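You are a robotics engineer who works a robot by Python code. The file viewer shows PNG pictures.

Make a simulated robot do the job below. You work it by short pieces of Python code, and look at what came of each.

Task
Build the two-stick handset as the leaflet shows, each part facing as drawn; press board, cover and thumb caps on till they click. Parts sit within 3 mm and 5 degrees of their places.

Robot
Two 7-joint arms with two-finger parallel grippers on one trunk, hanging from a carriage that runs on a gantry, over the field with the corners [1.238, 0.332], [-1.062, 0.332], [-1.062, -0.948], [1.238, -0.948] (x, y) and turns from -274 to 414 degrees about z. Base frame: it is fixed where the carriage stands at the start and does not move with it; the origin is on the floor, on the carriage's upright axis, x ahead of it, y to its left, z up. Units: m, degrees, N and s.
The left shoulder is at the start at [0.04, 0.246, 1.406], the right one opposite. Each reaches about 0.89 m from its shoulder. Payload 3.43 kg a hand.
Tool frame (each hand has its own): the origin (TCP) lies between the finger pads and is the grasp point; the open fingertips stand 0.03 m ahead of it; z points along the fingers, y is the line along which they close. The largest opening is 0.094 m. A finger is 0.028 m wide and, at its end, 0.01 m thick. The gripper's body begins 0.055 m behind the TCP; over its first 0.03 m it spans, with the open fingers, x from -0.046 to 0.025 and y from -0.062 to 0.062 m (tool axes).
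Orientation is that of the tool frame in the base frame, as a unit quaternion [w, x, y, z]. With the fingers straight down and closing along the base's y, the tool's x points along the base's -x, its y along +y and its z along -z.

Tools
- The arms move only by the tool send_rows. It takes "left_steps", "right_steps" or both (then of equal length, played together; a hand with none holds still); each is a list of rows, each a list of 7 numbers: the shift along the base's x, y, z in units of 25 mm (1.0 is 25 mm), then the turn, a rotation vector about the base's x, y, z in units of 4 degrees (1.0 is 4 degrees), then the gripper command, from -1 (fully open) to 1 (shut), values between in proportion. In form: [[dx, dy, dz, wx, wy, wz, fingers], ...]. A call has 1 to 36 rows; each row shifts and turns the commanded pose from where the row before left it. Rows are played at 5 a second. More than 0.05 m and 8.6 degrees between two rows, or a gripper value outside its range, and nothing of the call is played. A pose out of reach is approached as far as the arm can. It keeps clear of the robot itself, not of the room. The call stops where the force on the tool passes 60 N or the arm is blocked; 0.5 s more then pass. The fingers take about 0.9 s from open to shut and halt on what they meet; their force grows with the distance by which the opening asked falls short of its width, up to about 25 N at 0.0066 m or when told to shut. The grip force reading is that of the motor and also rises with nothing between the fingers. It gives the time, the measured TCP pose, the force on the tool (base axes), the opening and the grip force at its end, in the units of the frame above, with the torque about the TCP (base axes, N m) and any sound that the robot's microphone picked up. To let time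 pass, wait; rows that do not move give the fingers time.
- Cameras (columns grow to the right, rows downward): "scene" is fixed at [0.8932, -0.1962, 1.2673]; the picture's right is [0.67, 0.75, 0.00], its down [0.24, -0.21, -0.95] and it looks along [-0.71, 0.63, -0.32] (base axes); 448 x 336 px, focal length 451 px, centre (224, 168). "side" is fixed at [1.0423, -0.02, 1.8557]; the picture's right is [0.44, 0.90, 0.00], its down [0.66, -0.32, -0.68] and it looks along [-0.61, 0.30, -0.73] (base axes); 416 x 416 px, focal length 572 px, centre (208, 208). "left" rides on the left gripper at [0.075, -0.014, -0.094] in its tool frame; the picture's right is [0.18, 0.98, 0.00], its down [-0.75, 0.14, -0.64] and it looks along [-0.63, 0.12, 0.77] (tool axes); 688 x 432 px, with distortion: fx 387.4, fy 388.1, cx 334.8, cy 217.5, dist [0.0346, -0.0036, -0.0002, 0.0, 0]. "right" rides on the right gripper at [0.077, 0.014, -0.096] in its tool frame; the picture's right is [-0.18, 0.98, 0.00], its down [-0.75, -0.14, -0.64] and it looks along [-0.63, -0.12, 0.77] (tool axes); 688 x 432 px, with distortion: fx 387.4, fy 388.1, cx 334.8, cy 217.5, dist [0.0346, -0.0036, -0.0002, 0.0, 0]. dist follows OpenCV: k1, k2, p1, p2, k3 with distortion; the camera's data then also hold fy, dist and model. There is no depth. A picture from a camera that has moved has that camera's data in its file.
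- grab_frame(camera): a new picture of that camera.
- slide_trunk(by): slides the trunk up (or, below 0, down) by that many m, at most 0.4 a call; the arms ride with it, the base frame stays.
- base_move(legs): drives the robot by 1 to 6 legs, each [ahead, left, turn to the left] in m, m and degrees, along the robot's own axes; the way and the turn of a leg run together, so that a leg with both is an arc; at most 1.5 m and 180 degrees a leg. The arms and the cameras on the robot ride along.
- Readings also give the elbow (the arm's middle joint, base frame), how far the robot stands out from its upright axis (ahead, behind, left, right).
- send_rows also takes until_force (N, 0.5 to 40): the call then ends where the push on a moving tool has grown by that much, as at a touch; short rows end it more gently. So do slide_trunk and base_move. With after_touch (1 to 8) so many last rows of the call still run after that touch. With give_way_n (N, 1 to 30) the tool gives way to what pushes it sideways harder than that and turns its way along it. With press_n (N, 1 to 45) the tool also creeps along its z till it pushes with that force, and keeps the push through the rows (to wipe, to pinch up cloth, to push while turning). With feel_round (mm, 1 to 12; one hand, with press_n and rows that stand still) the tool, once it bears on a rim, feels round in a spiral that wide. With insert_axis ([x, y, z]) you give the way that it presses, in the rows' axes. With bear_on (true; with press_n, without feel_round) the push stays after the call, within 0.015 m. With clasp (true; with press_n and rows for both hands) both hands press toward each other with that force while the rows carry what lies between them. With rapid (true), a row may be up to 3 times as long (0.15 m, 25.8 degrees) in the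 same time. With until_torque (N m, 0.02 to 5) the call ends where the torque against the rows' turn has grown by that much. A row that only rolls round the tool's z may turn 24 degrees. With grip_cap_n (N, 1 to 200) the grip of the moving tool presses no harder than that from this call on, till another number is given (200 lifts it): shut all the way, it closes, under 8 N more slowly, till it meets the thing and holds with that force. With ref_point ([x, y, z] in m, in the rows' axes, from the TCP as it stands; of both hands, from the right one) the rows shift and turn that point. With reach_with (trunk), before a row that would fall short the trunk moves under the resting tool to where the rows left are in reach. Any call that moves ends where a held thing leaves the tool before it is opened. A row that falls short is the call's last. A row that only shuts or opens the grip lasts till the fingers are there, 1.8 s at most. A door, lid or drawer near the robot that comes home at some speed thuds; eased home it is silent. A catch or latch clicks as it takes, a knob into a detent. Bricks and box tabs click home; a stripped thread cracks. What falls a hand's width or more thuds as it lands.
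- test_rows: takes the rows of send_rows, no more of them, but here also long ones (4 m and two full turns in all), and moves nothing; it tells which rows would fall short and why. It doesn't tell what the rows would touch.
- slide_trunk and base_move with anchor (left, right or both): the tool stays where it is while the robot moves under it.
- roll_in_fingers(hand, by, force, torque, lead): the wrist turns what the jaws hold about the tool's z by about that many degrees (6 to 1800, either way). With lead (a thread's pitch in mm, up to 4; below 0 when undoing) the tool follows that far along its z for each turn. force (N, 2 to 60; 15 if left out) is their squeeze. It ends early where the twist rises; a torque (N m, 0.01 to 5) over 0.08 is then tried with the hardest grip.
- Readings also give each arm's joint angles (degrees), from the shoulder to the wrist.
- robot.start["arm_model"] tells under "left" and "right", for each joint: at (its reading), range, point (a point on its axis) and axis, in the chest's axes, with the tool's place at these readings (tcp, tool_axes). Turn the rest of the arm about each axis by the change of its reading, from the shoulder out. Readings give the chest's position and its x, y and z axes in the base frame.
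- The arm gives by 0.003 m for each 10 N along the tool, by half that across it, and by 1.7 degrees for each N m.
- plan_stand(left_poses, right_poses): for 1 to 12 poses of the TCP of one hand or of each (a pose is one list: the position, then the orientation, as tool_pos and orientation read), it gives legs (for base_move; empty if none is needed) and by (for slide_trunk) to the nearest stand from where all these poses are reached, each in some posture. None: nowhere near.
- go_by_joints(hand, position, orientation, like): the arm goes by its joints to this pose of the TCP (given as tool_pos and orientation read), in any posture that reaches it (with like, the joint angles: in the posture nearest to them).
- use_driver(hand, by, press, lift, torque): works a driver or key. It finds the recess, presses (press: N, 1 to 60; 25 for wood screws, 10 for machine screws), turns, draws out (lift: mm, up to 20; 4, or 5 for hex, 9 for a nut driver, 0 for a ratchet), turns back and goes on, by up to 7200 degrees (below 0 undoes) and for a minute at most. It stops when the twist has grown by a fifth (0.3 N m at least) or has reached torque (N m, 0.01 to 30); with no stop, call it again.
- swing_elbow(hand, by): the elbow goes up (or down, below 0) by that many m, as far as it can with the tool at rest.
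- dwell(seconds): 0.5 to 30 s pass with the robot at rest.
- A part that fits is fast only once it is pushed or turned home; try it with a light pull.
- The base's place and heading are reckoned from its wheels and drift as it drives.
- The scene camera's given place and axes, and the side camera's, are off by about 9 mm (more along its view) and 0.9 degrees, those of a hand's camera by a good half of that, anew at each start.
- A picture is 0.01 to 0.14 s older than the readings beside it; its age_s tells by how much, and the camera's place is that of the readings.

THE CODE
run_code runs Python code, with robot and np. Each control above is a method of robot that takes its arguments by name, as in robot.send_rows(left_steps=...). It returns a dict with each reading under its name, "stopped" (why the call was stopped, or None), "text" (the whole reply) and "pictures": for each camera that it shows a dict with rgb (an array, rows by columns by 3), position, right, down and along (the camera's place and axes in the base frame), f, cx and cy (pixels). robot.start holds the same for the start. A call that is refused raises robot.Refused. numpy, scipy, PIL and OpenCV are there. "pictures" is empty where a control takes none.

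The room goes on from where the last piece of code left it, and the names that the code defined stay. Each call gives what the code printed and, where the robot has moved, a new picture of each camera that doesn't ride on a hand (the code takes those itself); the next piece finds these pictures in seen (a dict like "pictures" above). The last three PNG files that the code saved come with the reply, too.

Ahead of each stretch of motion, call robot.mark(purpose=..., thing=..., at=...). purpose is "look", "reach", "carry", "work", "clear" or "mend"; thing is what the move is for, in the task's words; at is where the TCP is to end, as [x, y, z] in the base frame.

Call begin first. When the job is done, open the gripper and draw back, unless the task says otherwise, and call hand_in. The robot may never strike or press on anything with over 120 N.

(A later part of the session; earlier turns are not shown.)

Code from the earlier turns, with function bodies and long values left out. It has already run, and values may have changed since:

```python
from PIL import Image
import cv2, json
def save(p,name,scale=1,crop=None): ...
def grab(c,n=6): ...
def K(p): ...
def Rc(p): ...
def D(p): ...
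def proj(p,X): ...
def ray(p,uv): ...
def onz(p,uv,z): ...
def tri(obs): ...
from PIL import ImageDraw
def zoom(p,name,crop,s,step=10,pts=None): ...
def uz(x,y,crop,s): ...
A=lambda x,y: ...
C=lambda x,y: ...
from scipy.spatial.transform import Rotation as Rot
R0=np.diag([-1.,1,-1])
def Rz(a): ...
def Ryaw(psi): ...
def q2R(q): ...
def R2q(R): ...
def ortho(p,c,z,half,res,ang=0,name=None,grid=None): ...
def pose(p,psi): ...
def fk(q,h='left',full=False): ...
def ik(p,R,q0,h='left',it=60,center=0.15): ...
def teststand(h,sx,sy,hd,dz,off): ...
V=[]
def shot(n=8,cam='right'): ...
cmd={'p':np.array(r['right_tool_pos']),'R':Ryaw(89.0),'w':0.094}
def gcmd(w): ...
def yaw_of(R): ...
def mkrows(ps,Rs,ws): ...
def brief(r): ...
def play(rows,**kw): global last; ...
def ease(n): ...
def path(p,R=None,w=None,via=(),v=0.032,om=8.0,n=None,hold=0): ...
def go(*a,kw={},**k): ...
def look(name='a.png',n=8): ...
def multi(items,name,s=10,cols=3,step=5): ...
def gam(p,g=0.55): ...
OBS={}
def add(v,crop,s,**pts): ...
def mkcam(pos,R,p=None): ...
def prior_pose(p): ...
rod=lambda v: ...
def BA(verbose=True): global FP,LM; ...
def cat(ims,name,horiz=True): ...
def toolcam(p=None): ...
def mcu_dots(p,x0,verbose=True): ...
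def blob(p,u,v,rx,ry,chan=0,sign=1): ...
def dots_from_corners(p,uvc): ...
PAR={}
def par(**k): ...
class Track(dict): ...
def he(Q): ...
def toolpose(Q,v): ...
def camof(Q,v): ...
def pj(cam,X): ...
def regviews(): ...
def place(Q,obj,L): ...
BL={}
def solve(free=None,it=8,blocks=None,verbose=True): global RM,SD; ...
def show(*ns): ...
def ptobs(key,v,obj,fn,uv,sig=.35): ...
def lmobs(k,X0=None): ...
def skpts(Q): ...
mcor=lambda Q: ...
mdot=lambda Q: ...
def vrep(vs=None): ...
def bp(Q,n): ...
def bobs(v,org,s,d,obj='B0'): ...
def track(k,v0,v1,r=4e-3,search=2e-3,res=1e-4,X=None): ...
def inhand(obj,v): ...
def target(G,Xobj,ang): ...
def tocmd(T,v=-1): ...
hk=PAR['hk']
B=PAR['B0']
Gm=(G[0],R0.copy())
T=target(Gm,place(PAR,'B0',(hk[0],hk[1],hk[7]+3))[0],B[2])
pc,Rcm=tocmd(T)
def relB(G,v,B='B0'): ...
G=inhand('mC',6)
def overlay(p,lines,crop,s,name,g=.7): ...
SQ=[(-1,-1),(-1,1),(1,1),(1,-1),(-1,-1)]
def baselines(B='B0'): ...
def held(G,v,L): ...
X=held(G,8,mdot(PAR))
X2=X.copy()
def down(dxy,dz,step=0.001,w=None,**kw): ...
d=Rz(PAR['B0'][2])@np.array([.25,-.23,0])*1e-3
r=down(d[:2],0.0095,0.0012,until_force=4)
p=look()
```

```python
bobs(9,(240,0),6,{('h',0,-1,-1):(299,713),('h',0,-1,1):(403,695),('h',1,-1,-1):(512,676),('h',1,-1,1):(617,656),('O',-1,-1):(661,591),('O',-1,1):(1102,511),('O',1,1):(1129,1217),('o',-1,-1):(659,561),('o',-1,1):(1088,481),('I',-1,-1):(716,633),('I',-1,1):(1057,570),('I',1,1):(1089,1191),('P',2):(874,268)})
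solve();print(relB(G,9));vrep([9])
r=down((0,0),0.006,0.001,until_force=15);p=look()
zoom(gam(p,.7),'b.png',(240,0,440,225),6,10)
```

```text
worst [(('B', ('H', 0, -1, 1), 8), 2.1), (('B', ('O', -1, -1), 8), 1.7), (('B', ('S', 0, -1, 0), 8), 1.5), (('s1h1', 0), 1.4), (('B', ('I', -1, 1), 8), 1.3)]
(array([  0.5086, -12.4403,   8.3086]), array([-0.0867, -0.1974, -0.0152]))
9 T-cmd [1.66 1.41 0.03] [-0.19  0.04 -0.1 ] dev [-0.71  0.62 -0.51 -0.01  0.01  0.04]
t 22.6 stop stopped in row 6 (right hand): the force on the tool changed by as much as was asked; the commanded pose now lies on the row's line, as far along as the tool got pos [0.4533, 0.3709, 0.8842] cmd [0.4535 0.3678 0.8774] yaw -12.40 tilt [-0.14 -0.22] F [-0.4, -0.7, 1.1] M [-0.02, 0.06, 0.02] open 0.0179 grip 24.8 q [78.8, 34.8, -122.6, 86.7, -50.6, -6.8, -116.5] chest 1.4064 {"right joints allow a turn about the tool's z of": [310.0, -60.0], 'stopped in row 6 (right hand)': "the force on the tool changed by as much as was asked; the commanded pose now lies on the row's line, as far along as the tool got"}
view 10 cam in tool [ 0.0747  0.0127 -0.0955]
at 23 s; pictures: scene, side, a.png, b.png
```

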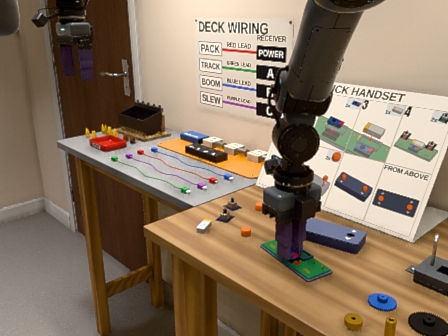

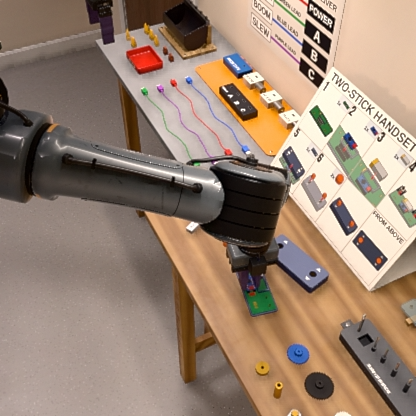

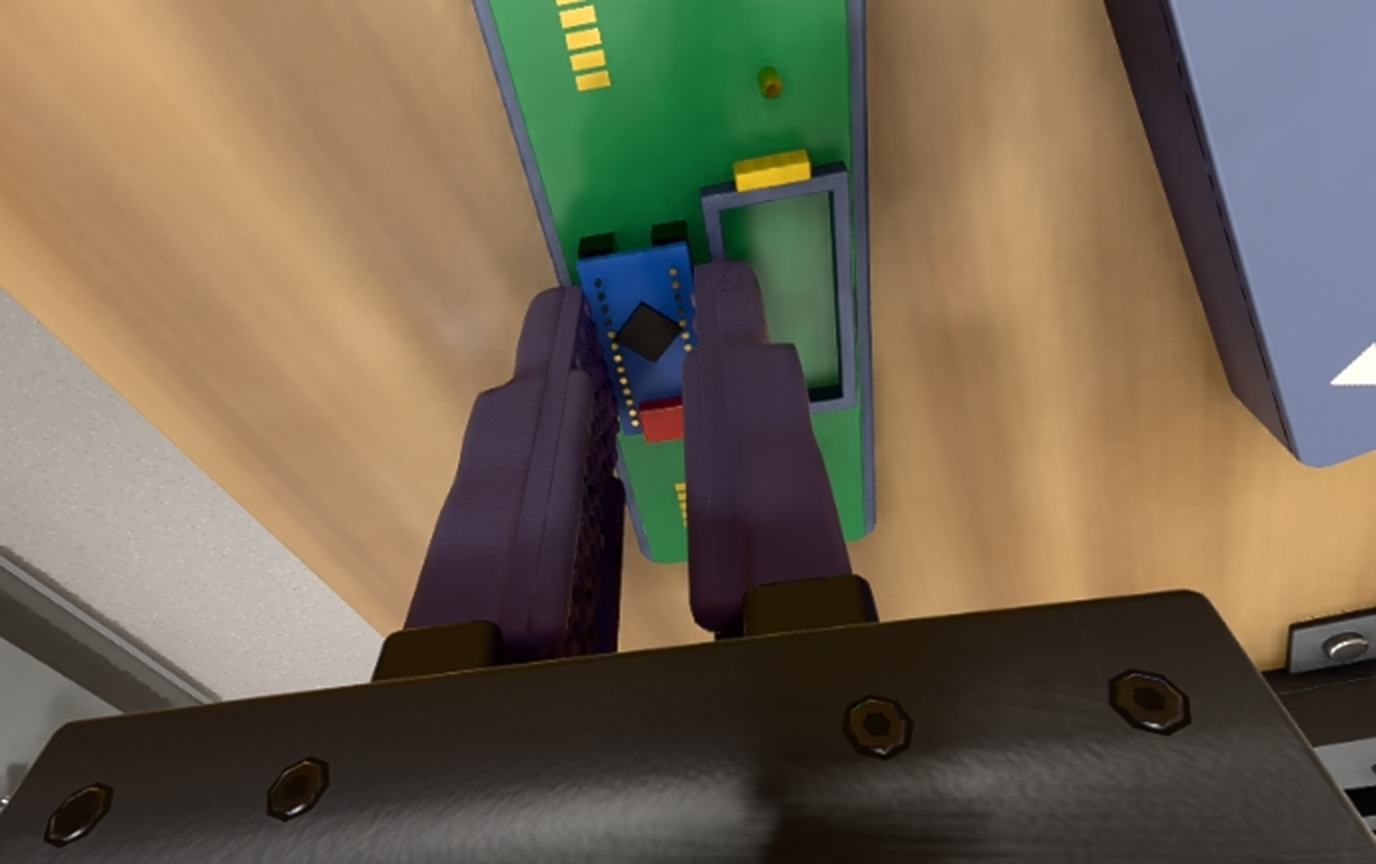

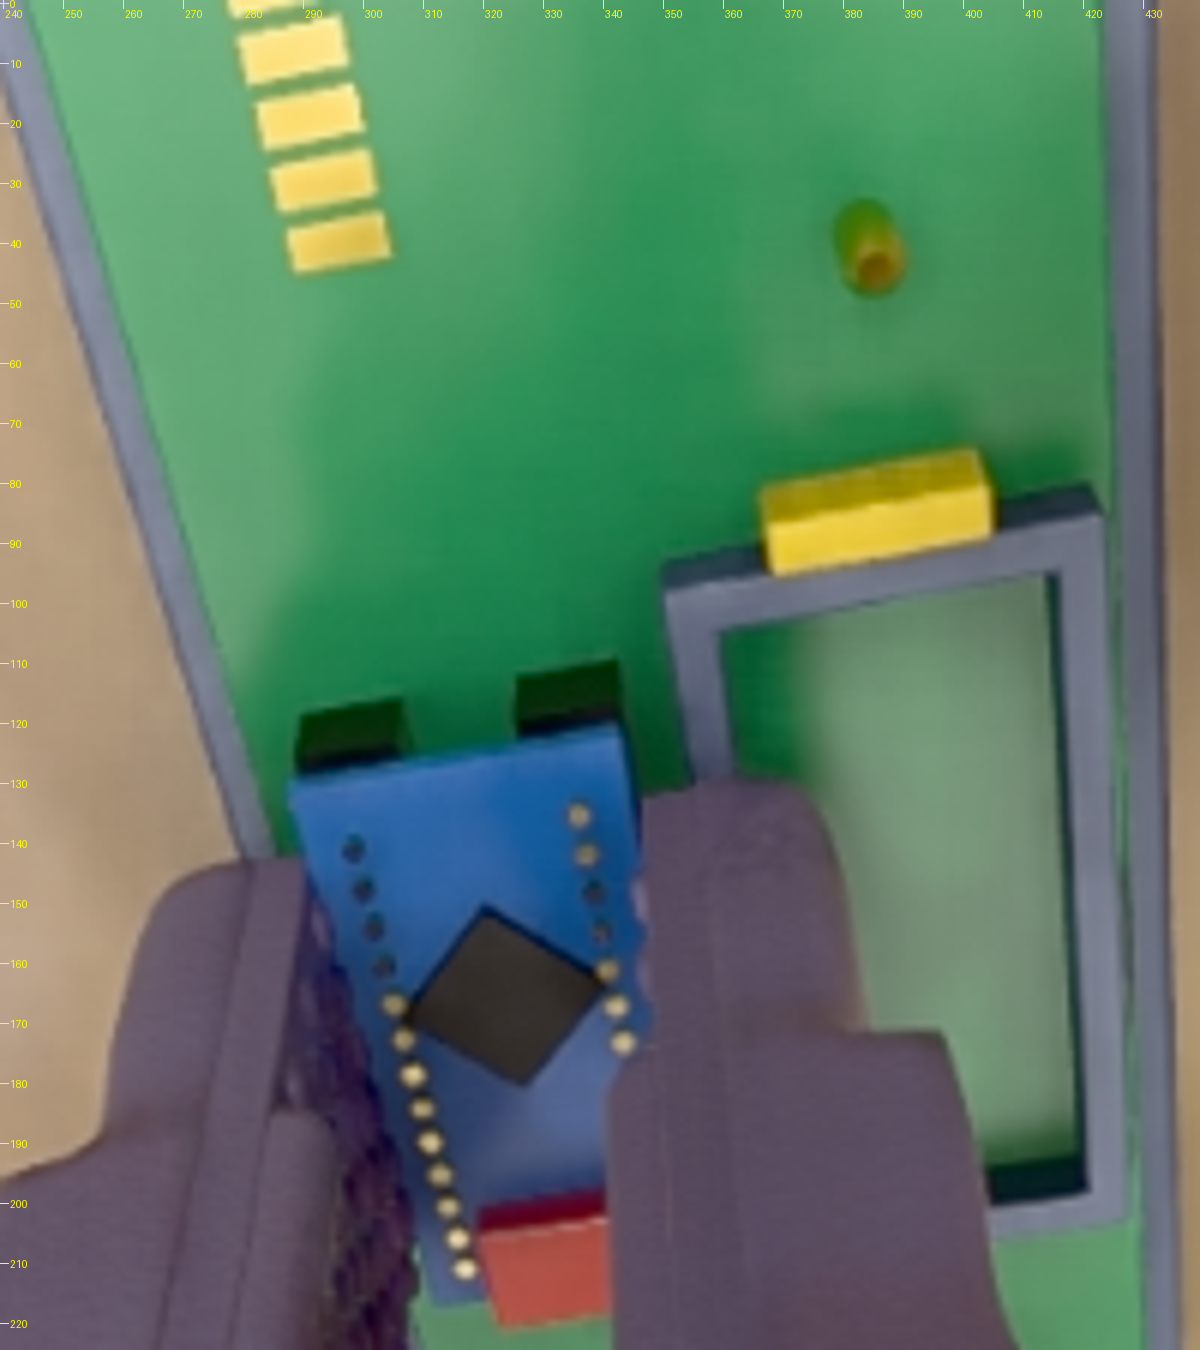

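```python
show('Lbdot','LbV','Lb7')
ims=[ortho(V[v]['c'],(0.2515,0.338),0.8515,(0.03,0.02),0.0001,116,None,0.005) for v in (1,4,5,6)]
cat(ims[:2],'/tmp/a.bmp');cat(ims[2:],'/tmp/b.bmp');cat([Image.open('/tmp/a.bmp'),Image.open('/tmp/b.bmp')],'a.png',False)
OBS['y1']={7:uz(556,312,(295,0),9),8:uz(750,486,(240,0),6),2:uz(622,626,(0,288),11),0:uz(430,492,(0,52),11)}
OBS['y2']={7:uz(776,270,(295,0),9),8:uz(964,446,(240,0),6),2:uz(731,736,(0,288),11),0:uz(501,628,(0,52),11)}
def toB(X,B='B0'): b=PAR[B];return (np.atleast_2d(X)*1e3-np.r_[b[:2],PAR['zt']])@Rz(b[2])
for k in('y1','y2'): print(toB(tri([(V[v]['c'],u) for v,u in OBS[k].items()])[0]))
```

```text
Lbdot [247.85 337.31 853.4 ] +- [0.45 0.29 0.73]
LbV [252.66 327.52 853.31] +- [0.44 0.28 0.71]
Lb7 [254.6  334.83 853.19] +- [0.45 0.29 0.72]
[[-27.2206   6.5565  12.4687]]
[[-27.4954  18.7052  12.8432]]
at 23 s; pictures: a.png
```

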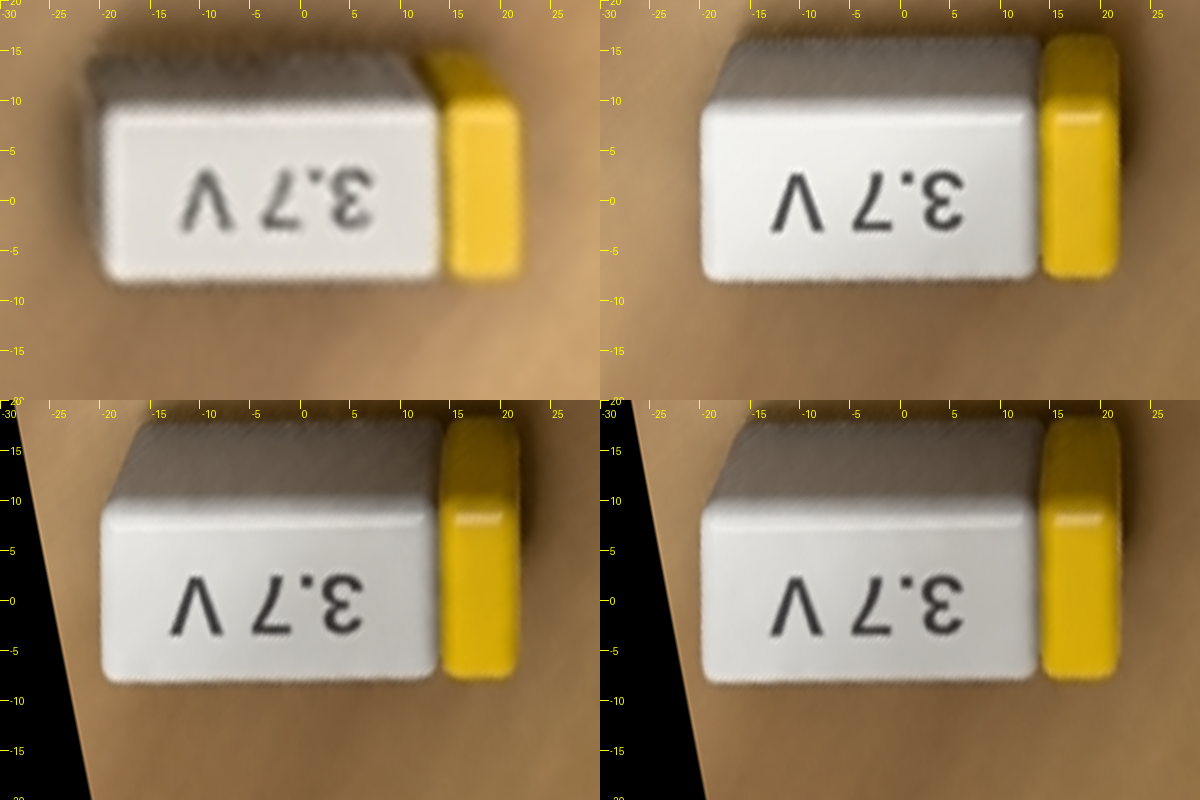

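```python
def release(w,thing,up=0.0):
    robot.mark(purpose='clear',thing=thing,at=cmd['p'].tolist())
    return play([[0,0,0,0,0,0,gcmd(w)]])
cmd['p'][2]=0.8834
bat=np.array([0.2502,0.3385])
release(0.028,'board')
robot.mark(purpose='reach',thing='battery',at=[*bat,0.91])
rows=path((bat[0]-.0012,bat[1]-.0012,0.91),-153.4,0.058,via=[cmd['p']+[0,0,0.09],(0.3,0.34,0.95)],v=0.04,hold=2)
print(len(rows),robot.test_rows(right_steps=rows)['text'])
print(np.cumsum(np.array(rows)[:7,:3],0)*25,np.cumsum(np.array(rows)[:7,5])*4)
```

```text
t 23.1 stop None pos [0.4532, 0.3707, 0.8843] cmd [0.4535 0.3678 0.8834] yaw -12.40 tilt [0. 0.] F [0.0, 0.3, -0.7] M [0.02, -0.01, 0.01] open 0.0284 grip 0.2 q [78.9, 34.8, -122.6, 87.0, -50.6, -7.2, -116.4] chest 1.4065 {'right_mean force': [-0.3, -0.12, 0.7], "right joints allow a turn about the tool's z of": [310.0, -60.0]}
28 every row is in reach
[[ -0.008   -0.0015   1.0709]
 [ -0.1139  -0.0206   4.1689]
 [ -0.5622  -0.1016   9.1069]
 [ -1.7541  -0.3164  15.6434]
 [ -4.2334  -0.7612  23.4103]
 [ -8.597   -1.5396  31.8257]
 [-15.271   -2.7215  40.0917]] [  0.       0.       0.      -0.8321  -3.3282  -7.4885 -13.3129]
at 23 s; pictures: scene, side
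```

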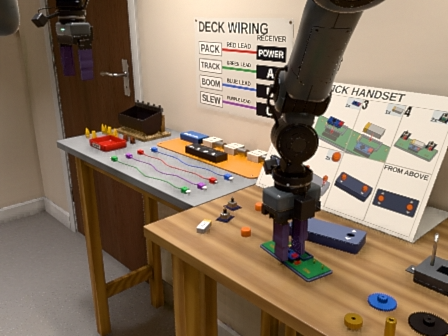

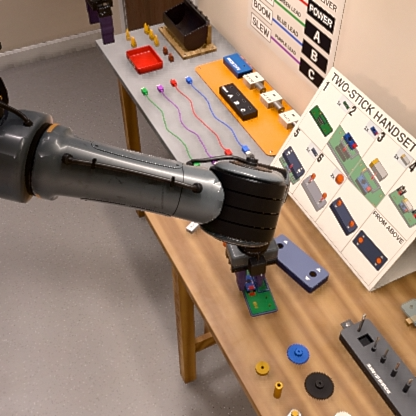

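```python
play(rows);p=look();solve(verbose=False)
ortho(V[-1]['c'],bat,0.852,(0.04,0.03),0.00007,116.6,'b.png',0.005)
```

```text
t 28.8 stop None pos [0.249, 0.3389, 0.9083] cmd [0.249  0.3373 0.91  ] yaw -153.18 tilt [ 0.14 -0.08] F [0.5, -0.3, -0.3] M [0.03, -0.04, 0.05] open 0.0581 grip 0.1 q [66.3, 14.1, -99.3, 82.6, -72.0, -20.7, 39.2] chest 1.4063 {'right_mean force': [0.25, -0.15, -0.49], "right joints allow a turn about the tool's z of": [140.0, -240.0]}
view 11 cam in tool [ 0.0769  0.0146 -0.0968]
at 29 s; pictures: scene, side, a.png, b.png
```

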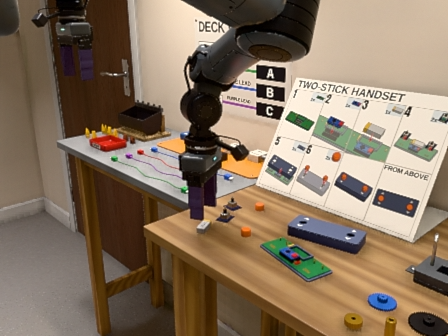

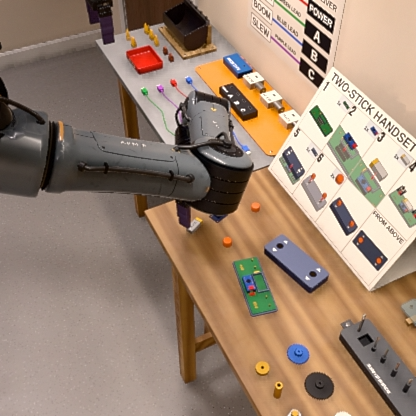

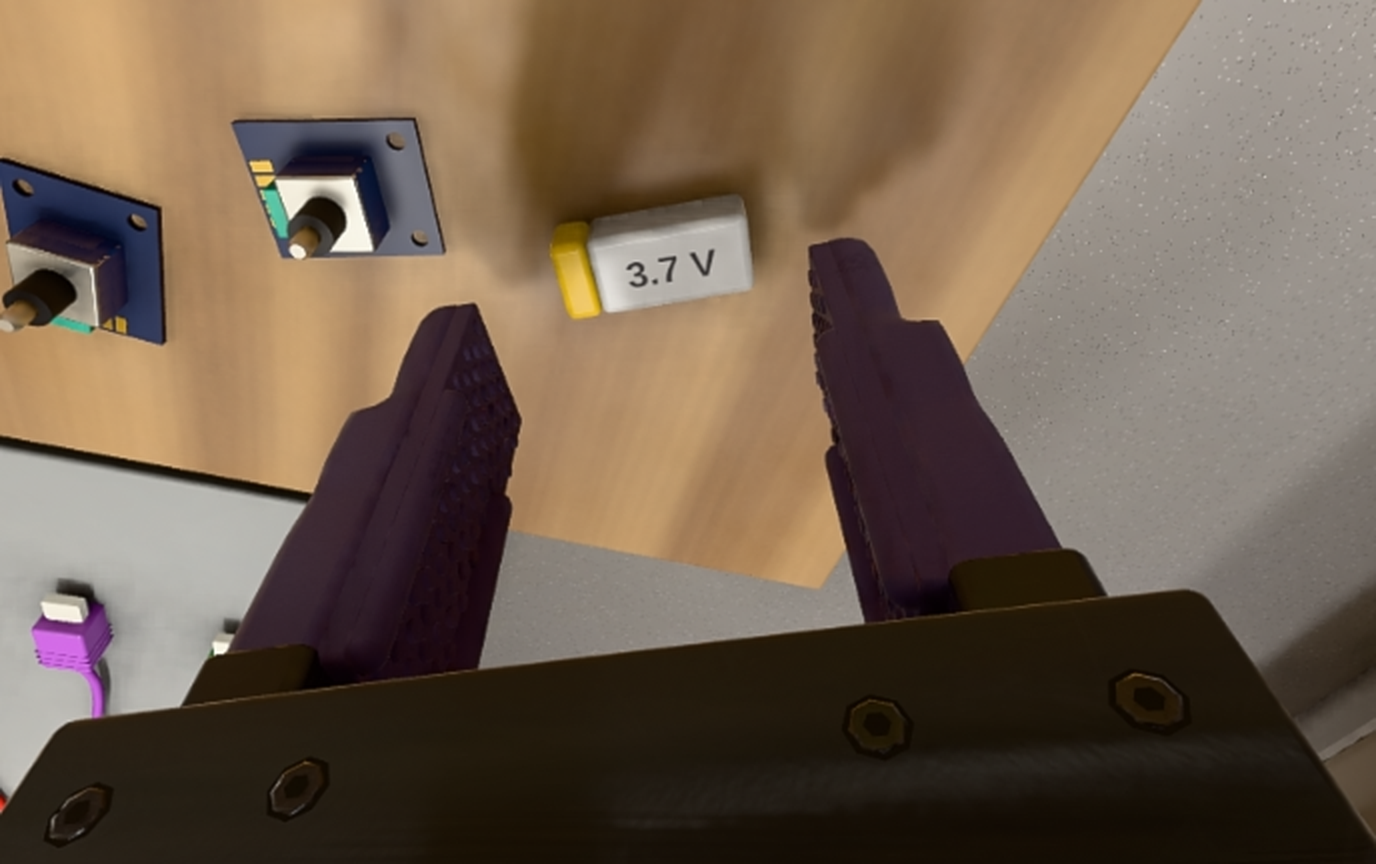

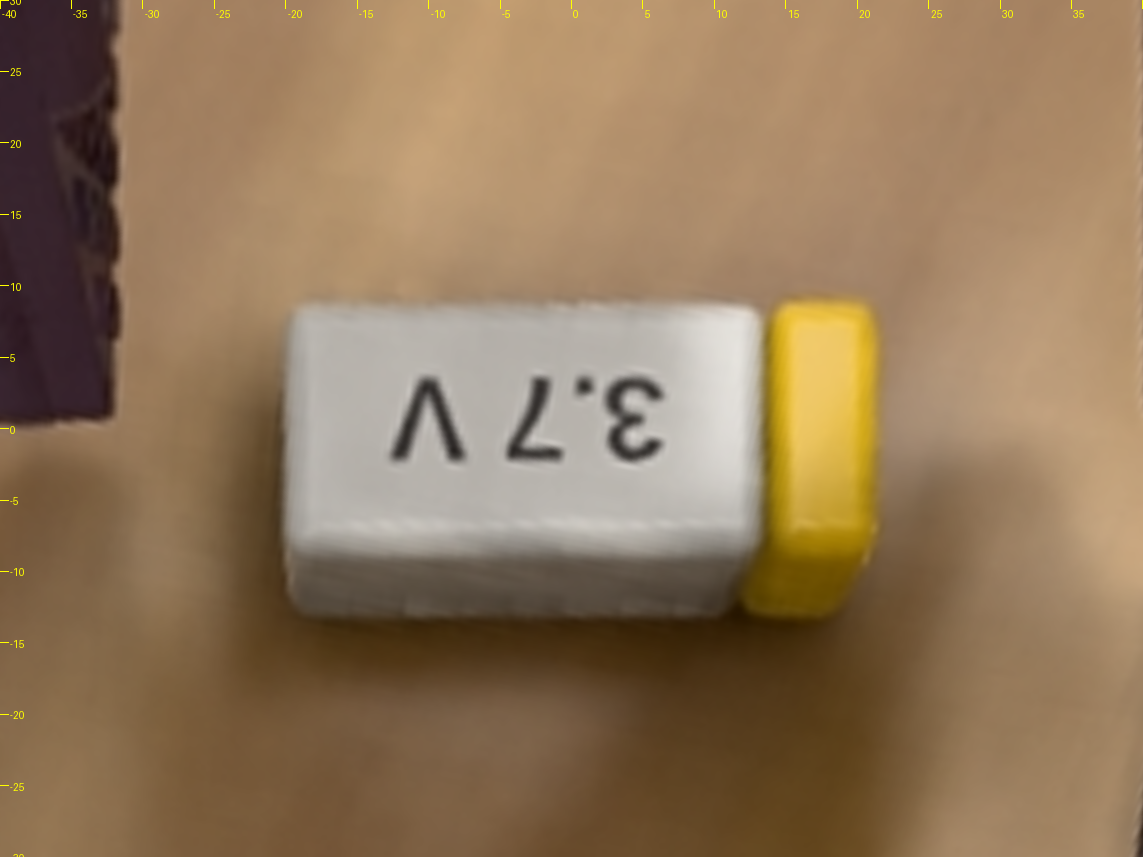

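```python
multi([(gam(V[11],.8),(110,52,230,137)),(gam(V[11],.8),(0,75,120,178))],'a.png',8,1,10)
def sample(p,uv):
    uv=np.asarray(uv,'float32'); return cv2.remap(p['rgbf'],uv[...,0],uv[...,1],cv2.INTER_CUBIC)
def findedge(p,uv,nrm,rng=2.0,w=(.3,.59,.11),sign=0):
    t=np.arange(-rng-1.5,rng+1.51,.125); tg=np.stack([-nrm[:,1],nrm[:,0]],1)
    pr=np.mean([sample(p,uv[:,None]+nrm[:,None]*t[None,:,None]+tg[:,None]*k) for k in(-1,0,1)],0)
    from scipy.ndimage import gaussian_filter1d
    g=gaussian_filter1d(pr,4,axis=1,order=1,mode='nearest')*8
    g=np.linalg.norm(g,axis=2) if w is None else g@np.array(w)
    g=np.abs(g) if sign==0 else g*sign
    g[:,np.abs(t)>rng+.2]=0; i=np.clip(g.argmax(1),1,len(t)-2); k=np.arange(len(uv))
    a,b,c=g[k,i-1],g[k,i],g[k,i+1]; s=t[i]+.125*.5*(a-c)/np.minimum(a-2*b+c,-1e-6)
    return uv+nrm*s[:,None],(np.abs(s)<rng)&(b>3),s
EDG={}
def edgeobs(key,v,obj,fn,out=None,n=8,span=(.1,.9),rng=2.0,w=(.3,.59,.11),sign=0,sig=.4,rad=None):
    tt=np.linspace(*span,n)[:,None]; heldo=len(PAR[obj])==6
    def pts(Q,dt=0):
        a,b=place(Q,obj,fn(Q)); X=a+(b-a)*(tt+dt); cam=camof(Q,None if heldo else v)
        if rad is not None:
            o=np.diff(place(Q,obj,[(0,0,0),out]),axis=0)[0]; m=np.cross(b-a,a-cam[0]); m/=np.linalg.norm(m); X=X+m*np.sign(m@o)*rad(Q)*1e-3
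        return pj(cam,X)
    uv=pts(PAR);tg=pts(PAR,.01)-uv;tg/=np.linalg.norm(tg,axis=1,keepdims=True);nr=np.stack([-tg[:,1],tg[:,0]],1)
    m,ok,s=findedge(V[v],uv,nr,rng,w,sign); ok&=(uv[:,0]>3)&(uv[:,0]<684)&(uv[:,1]>3)
    if ok.sum(): BL[key]=lambda Q:((pts(Q)-m)*nr).sum(1)[ok]/sig
    else: BL.pop(key,None)
    EDG[key]=(v,m[ok]); return s[ok]
```

```text
at 29 s; pictures: a.png
```

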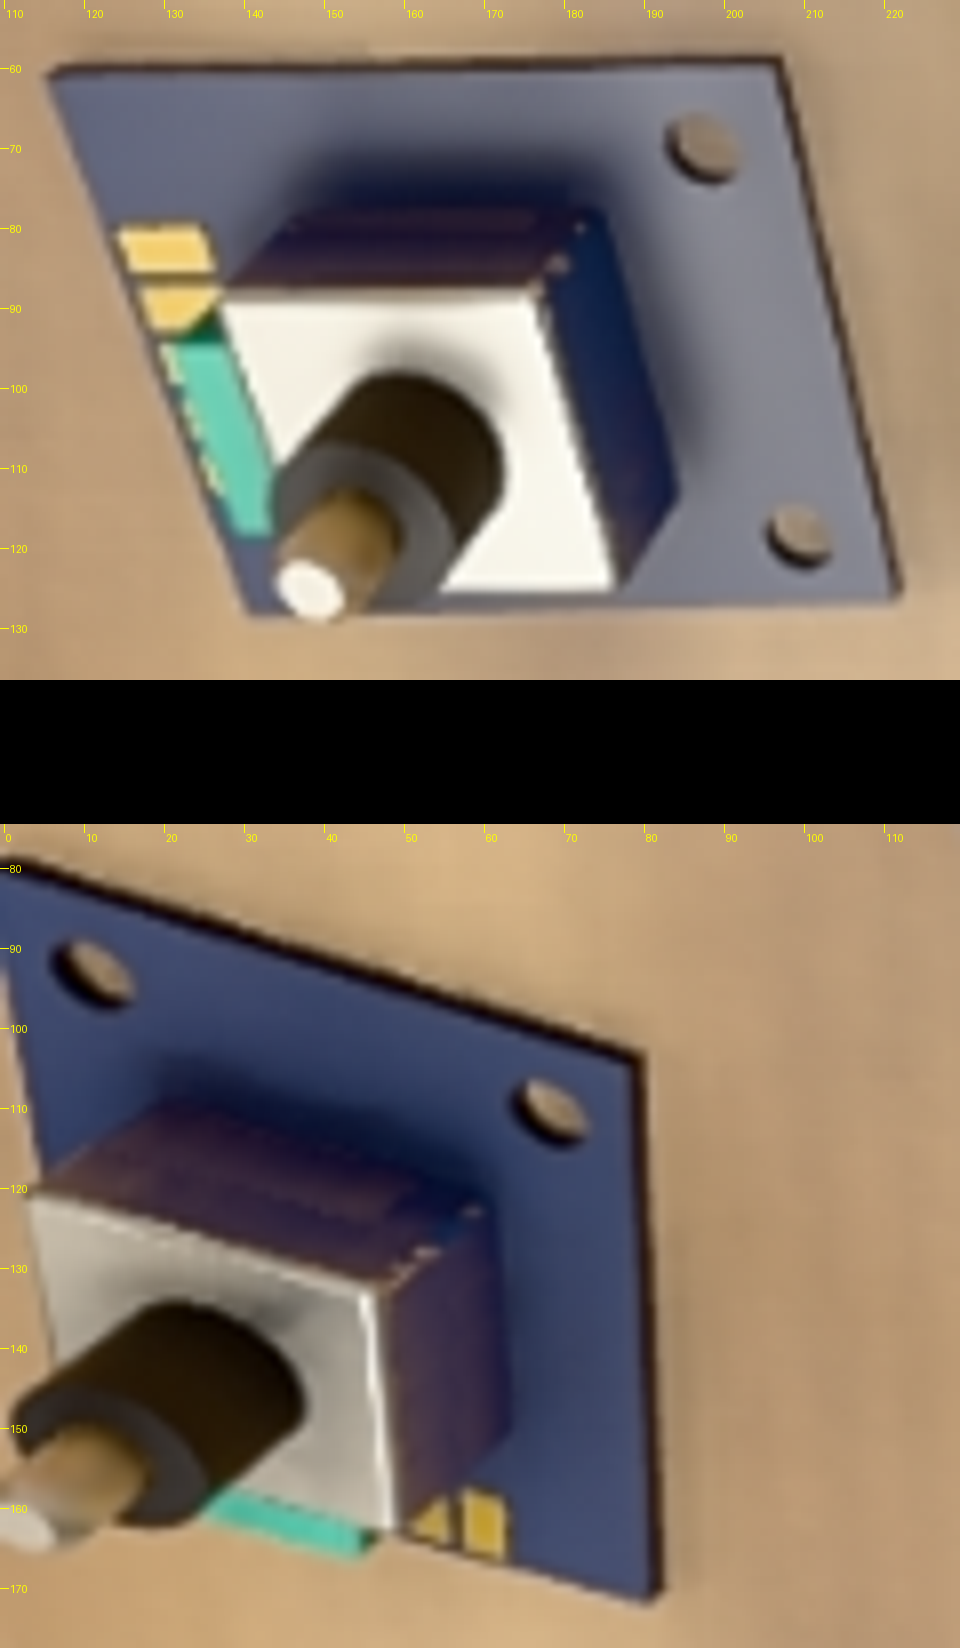

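```python
def sobs(v,obj,org,s,**d):
    for n,(x,y) in d.items(): ptobs((obj+n,v),v,obj,lambda Q,n=n:skpts(Q)[n],uz(x,y,org,s),.5 if n[0]=='b' else .3)
sobs(11,'s1',(110,52),8,c1=(773,69),c2=(898,601),c3=(249,615),c4=(45,78),h1=(701,149),h2=(799,536),b1=(533,292),b2=(618,592),b4=(217,294),tip=(310,591))
sobs(11,'s2',(0,75-103),8,h1=(92,975),h2=(549,1113),c2=(631,1064),c3=(651,1606),b1=(24,1193),b2=(372,1295),b3=(398,1535))
solve()
for k in ('bdot','bV','b7'):
    u,q=track(k,5,11);OBS[k][11]=u;lmobs(k)
solve();show('he','zt','sk','s1','s2','Lbdot','LbV')
# battery: local y points away from the yellow end, x as the hand looks
par(bA=([250.2,338.5,-153.4],3),bk=([9,21,12,1.5],[1,1,1,.2]))
def bedge(Q,ax,s,top):
    a,b,h,r=Q['bk'];z=h-r if top else r
    return [(s*(a-r),-12,z),(s*(a-r),19,z)] if ax==0 else [(-7,s*(b-r),z),(7,s*(b-r),z)]
def batobs(v,obj,edges,rng=2.0):
    for ax,s,top in edges:
        e=edgeobs(('bat',v,ax,s,top),v,obj,lambda Q,ax=ax,s=s,top=top:bedge(Q,ax,s,top),out=(s,0,0) if ax==0 else (0,s,0),n=6,rng=rng,rad=lambda Q:Q['bk'][3],w=(0,0,1) if (ax,s)==(1,-1) or not top else (.3,.59,.11),sig=.5 if top else 1)
for it in range(2):
    for v in (4,5,6): batobs(v,'bA',[(0,-1,1),(1,1,1),(0,1,0),(1,-1,1)])
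    batobs(1,'bA',[(0,-1,1),(1,-1,1)]);batobs(11,'bA',[(0,1,1),(1,1,1),(1,-1,1),(0,-1,0)])
    solve()
show('bA','bk','he','zt');vrep([4,5,6,7,8,11]);Gb=inhand('bA',11);print(Gb[0],Rot.from_matrix(Gb[1]@R0).as_rotvec(degrees=True))
```

```text
worst [(('B', ('H', 0, -1, 1), 8), 2.1), (('s1c1', 11), 1.9), (('B', ('O', -1, -1), 8), 1.7), (('s1b4', 11), 1.6), (('B', ('S', 0, -1, 0), 8), 1.5)]
worst [(('B', ('H', 0, -1, 1), 8), 2.1), (('s1c1', 11), 2.0), (('B', ('O', -1, -1), 8), 1.7), (('s1b4', 11), 1.6), (('B', ('S', 0, -1, 0), 8), 1.5)]
he [-0.54  2.2   2.48 -0.47  0.52 -0.16] +- [0.26 0.17 0.43 0.05 0.08 0.07]
zt [840.09] +- [0.55]
sk [18.06 17.98 14.53  1.6  13.5  10.49  7.71 13.5  29.14 14.84] +- [0.08 0.08 0.05 0.1  0.07 0.04 0.05 0.15 0.16 0.12]
s1 [243.54 404.55 107.91] +- [0.24 0.28 0.14]
s2 [211.42 457.73 175.8 ] +- [0.27 0.34 0.14]
Lbdot [247.91 337.42 853.17] +- [0.26 0.24 0.54]
LbV [252.69 327.61 853.12] +- [0.26 0.23 0.54]
worst [(('bat', 1, 1, -1, 1), 2.8), (('B', ('H', 0, -1, 1), 8), 2.1), (('s1c1', 11), 2.0), (('bat', 4, 1, -1, 1), 1.9), (('B', ('O', -1, -1), 8), 1.7)]
worst [(('bat', 1, 1, -1, 1), 2.8), (('B', ('H', 0, -1, 1), 8), 2.1), (('s1c1', 11), 2.0), (('bat', 4, 1, -1, 1), 1.9), (('B', ('O', -1, -1), 8), 1.7)]
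bA [ 250.06  338.53 -153.55] +- [0.24 0.23 0.24]
bk [ 8.7  20.81 12.61  1.39] +- [0.12 0.06 0.25 0.18]
he [-0.6   2.23  2.49 -0.45  0.53 -0.16] +- [0.25 0.16 0.42 0.05 0.07 0.07]
zt [840.07] +- [0.55]
4 T-cmd [ 0.95  1.19 -0.42] [-0.12 -0.08  0.07] dev [ 0.22  0.38 -0.66 -0.01  0.03 -0.02]
5 T-cmd [ 1.68  0.98 -0.65] [-0.29 -0.17  0.24] dev [ 0.02 -0.31  0.37 -0.03 -0.01  0.02]
6 T-cmd [ 1.37  1.29 -0.1 ] [-0.22 -0.06 -0.23] dev [ 0.37 -0.    0.03 -0.02 -0.01 -0.01]
7 T-cmd [1.34 1.14 0.43] [ 0.02  0.02 -0.06] dev [-0.25  0.1   0.06  0.    0.01  0.01]
8 T-cmd [1.24 1.55 0.49] [-0.13  0.05 -0.14] dev [ 0.45 -0.32  0.13  0.02 -0.01 -0.04]
11 T-cmd [ 0.44  0.85 -0.9 ] [-0.11 -0.14  0.27] dev [ 0.42 -0.54  0.31 -0.02 -0.01  0.02]
[ 0.0006 -0.0003  0.069 ] [ 0.1632 -0.0759  0.4164]
at 29 s; pictures: none, as the robot has not moved
```

```python
def grasp(G,v,want,w,thing,dyaw=None):
    T=V[v]['T']; Xo=T[0]+T[1]@G[0]; Ro=T[1]@G[1]; a=np.degrees(np.arctan2(Ro[1,0],Ro[0,0]))+(dyaw or 0)
    R=Ryaw(a); tgt=Xo-R@np.array(want); pc=tgt-(T[0]-V[v]['cmd'][0])
    robot.mark(purpose='reach',thing=thing,at=tgt.tolist())
    rows=path(pc,R,w,hold=1)+[[0,0,0,0,0,0,1]]
    return play(rows)
grasp(Gb,11,(0,0,0.0375),0.053,'battery');p=look()
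zoom(gam(p,.8),'b.png',(230,110,410,215),8,10)
```

```text
t 31.2 stop None pos [0.2512, 0.3379, 0.8782] cmd [0.2496 0.3377 0.8785] yaw -153.54 tilt [-0.14  0.09] F [-0.2, 0.4, 0.9] M [-0.01, -0.01, 0.0] open 0.0411 grip 25.5 q [63.7, 13.3, -100.8, 78.4, -67.7, -21.7, 35.7] chest 1.4063 {'right_mean force': [0.14, -0.15, 0.47], "right joints allow a turn about the tool's z of": [150.0, -230.0]}
view 12 cam in tool [ 0.0756  0.0133 -0.0956]
at 31 s; pictures: scene, side, a.png, b.png
```

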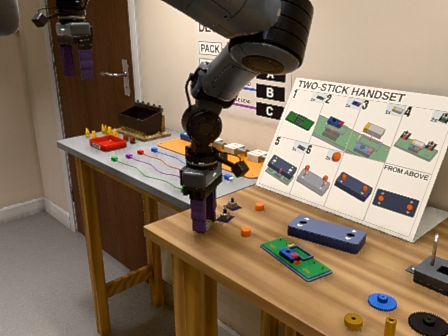

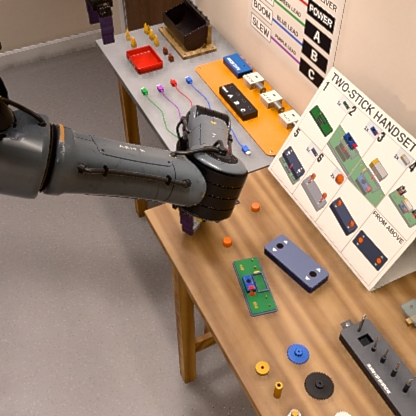

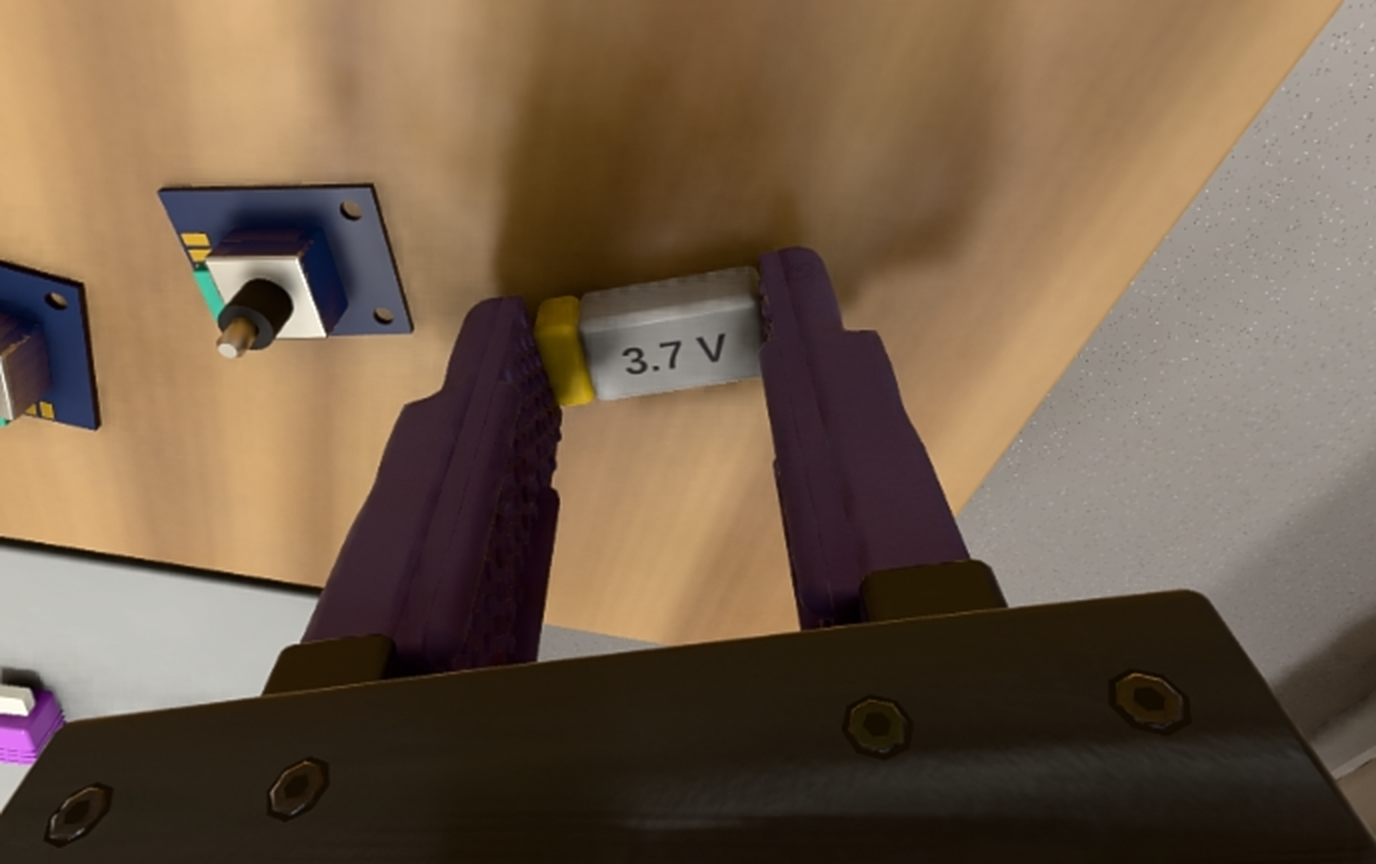

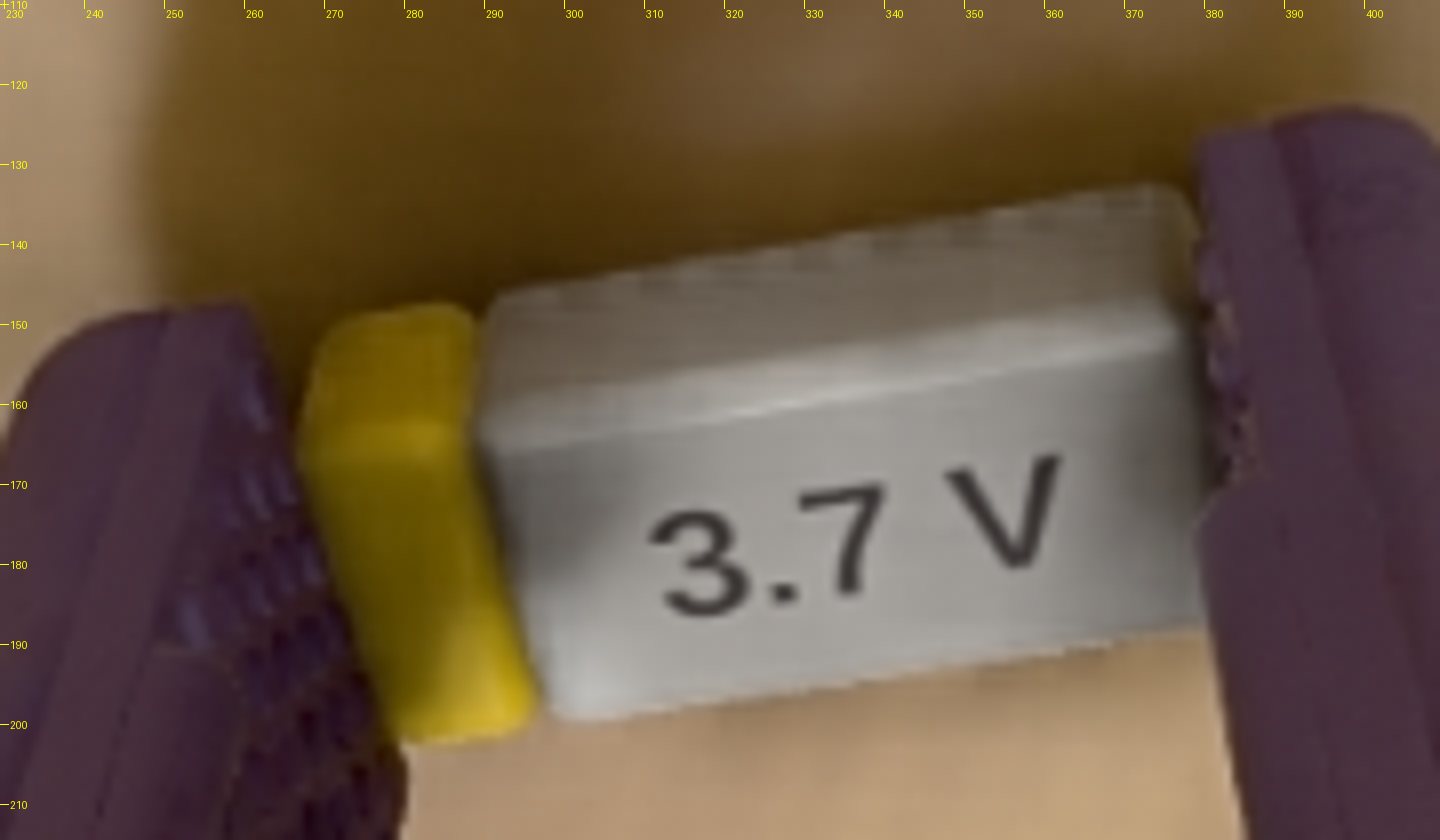

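```python
def trackX(X0,v0,X1,v1,r=3e-3,search=2e-3,res=1e-4,a0=0,a1=0):
    a=np.array(ortho(V[v0]['c'],X0,X0[2],r,res,a0)).astype('float32');b=np.array(ortho(V[v1]['c'],X1,X1[2],r+search,res,a1)).astype('float32')
    m=cv2.matchTemplate(b,a,cv2.TM_CCOEFF_NORMED);j,i=np.unravel_index(m.argmax(),m.shape)
    return proj(V[v1]['c'],X1+Rz(a1)@[i*res-search,search-j*res,0])[0],m.max()
solve(verbose=False)
for o,ns in (('s1',['c1','c2','c4','h1','h2','tip']),('s2',['h2','c2','c3'])):
    for n in ns:
        X=place(PAR,o,skpts(PAR)[n])[0];u,q=trackX(X,11,X,12,r=2.5e-3);ptobs((o+n,12),12,o,lambda Q,n=n:skpts(Q)[n],u,.3)
solve(verbose=False)
par(bB=(PAR['bA'],3))
TXT=toB(np.array([PAR['L'+k] for k in('bdot','bV','b7')])*1e-3,'bA')
ptobs(('btxt',12),12,'bB',lambda Q:TXT,[trackX(X,11,X,12,r=4e-3)[0] for X in place(PAR,'bA',TXT)],.25)
solve(verbose=False);batobs(12,'bB',[(0,1,1),(0,-1,0)]);solve();vrep([11,12])
Gb=inhand('bB',12);print(Gb[0],Rot.from_matrix(Gb[1]@R0).as_rotvec(degrees=True));show('bB','bk')
ck=PAR['ck'];B=PAR['B0']
T=target((Gb[0],R0),place(PAR,'B0',(ck[0],ck[1],ck[5]+14))[0],B[2]-90);pc=T[0]-[.0012,.0012,0]
robot.mark(purpose='carry',thing='battery',at=T[0].tolist())
rows=path(pc,T[1],via=[cmd['p']+[0,0,0.065],pc+[-0.03,-0.01,0.04]],v=0.04,hold=2)
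print(len(rows),robot.test_rows(right_steps=rows)['text'])
play(rows);p=look();solve(verbose=False)
overlay(V[-1]['c'],baselines(),(130,60,520,260),4,'b.png')
```

```text
worst [(('bat', 1, 1, -1, 1), 2.8), (('s1c1', 11), 2.1), (('B', ('H', 0, -1, 1), 8), 2.1), (('bat', 4, 1, -1, 1), 1.9), (('B', ('O', -1, -1), 8), 1.7)]
11 T-cmd [ 0.32  0.75 -0.91] [-0.13 -0.14  0.28] dev [ 0.3  -0.64  0.3  -0.04 -0.02  0.03]
12 T-cmd [ 0.8   0.71 -0.42] [ 0.15  0.2  -0.03] dev [ 0.19  0.27 -0.14  0.04  0.01 -0.  ]
[-0.0004  0.0001  0.0379] [-0.2283  0.1134 -0.2189]
bB [ 249.94  338.25 -153.36] +- [0.24 0.25 0.45]
bk [ 8.74 20.81 12.59  1.39] +- [0.11 0.05 0.2  0.18]
14 every row is in reach
t 34.2 stop None pos [0.4594, 0.3918, 0.9042] cmd [0.4585 0.3929 0.9035] yaw -102.18 tilt [-0.11 -0.23] F [-1.0, -0.6, 0.3] M [0.07, 0.06, 0.01] open 0.0411 grip 24.5 q [73.8, 37.0, -109.1, 82.7, -59.8, -9.1, -33.6] chest 1.4065 {'right_mean force': [-0.29, -0.14, -0.32], "right joints allow a turn about the tool's z of": [220.0, -150.0]}
view 13 cam in tool [ 0.0781  0.013  -0.0943]
at 34 s; pictures: scene, side, a.png, b.png
```

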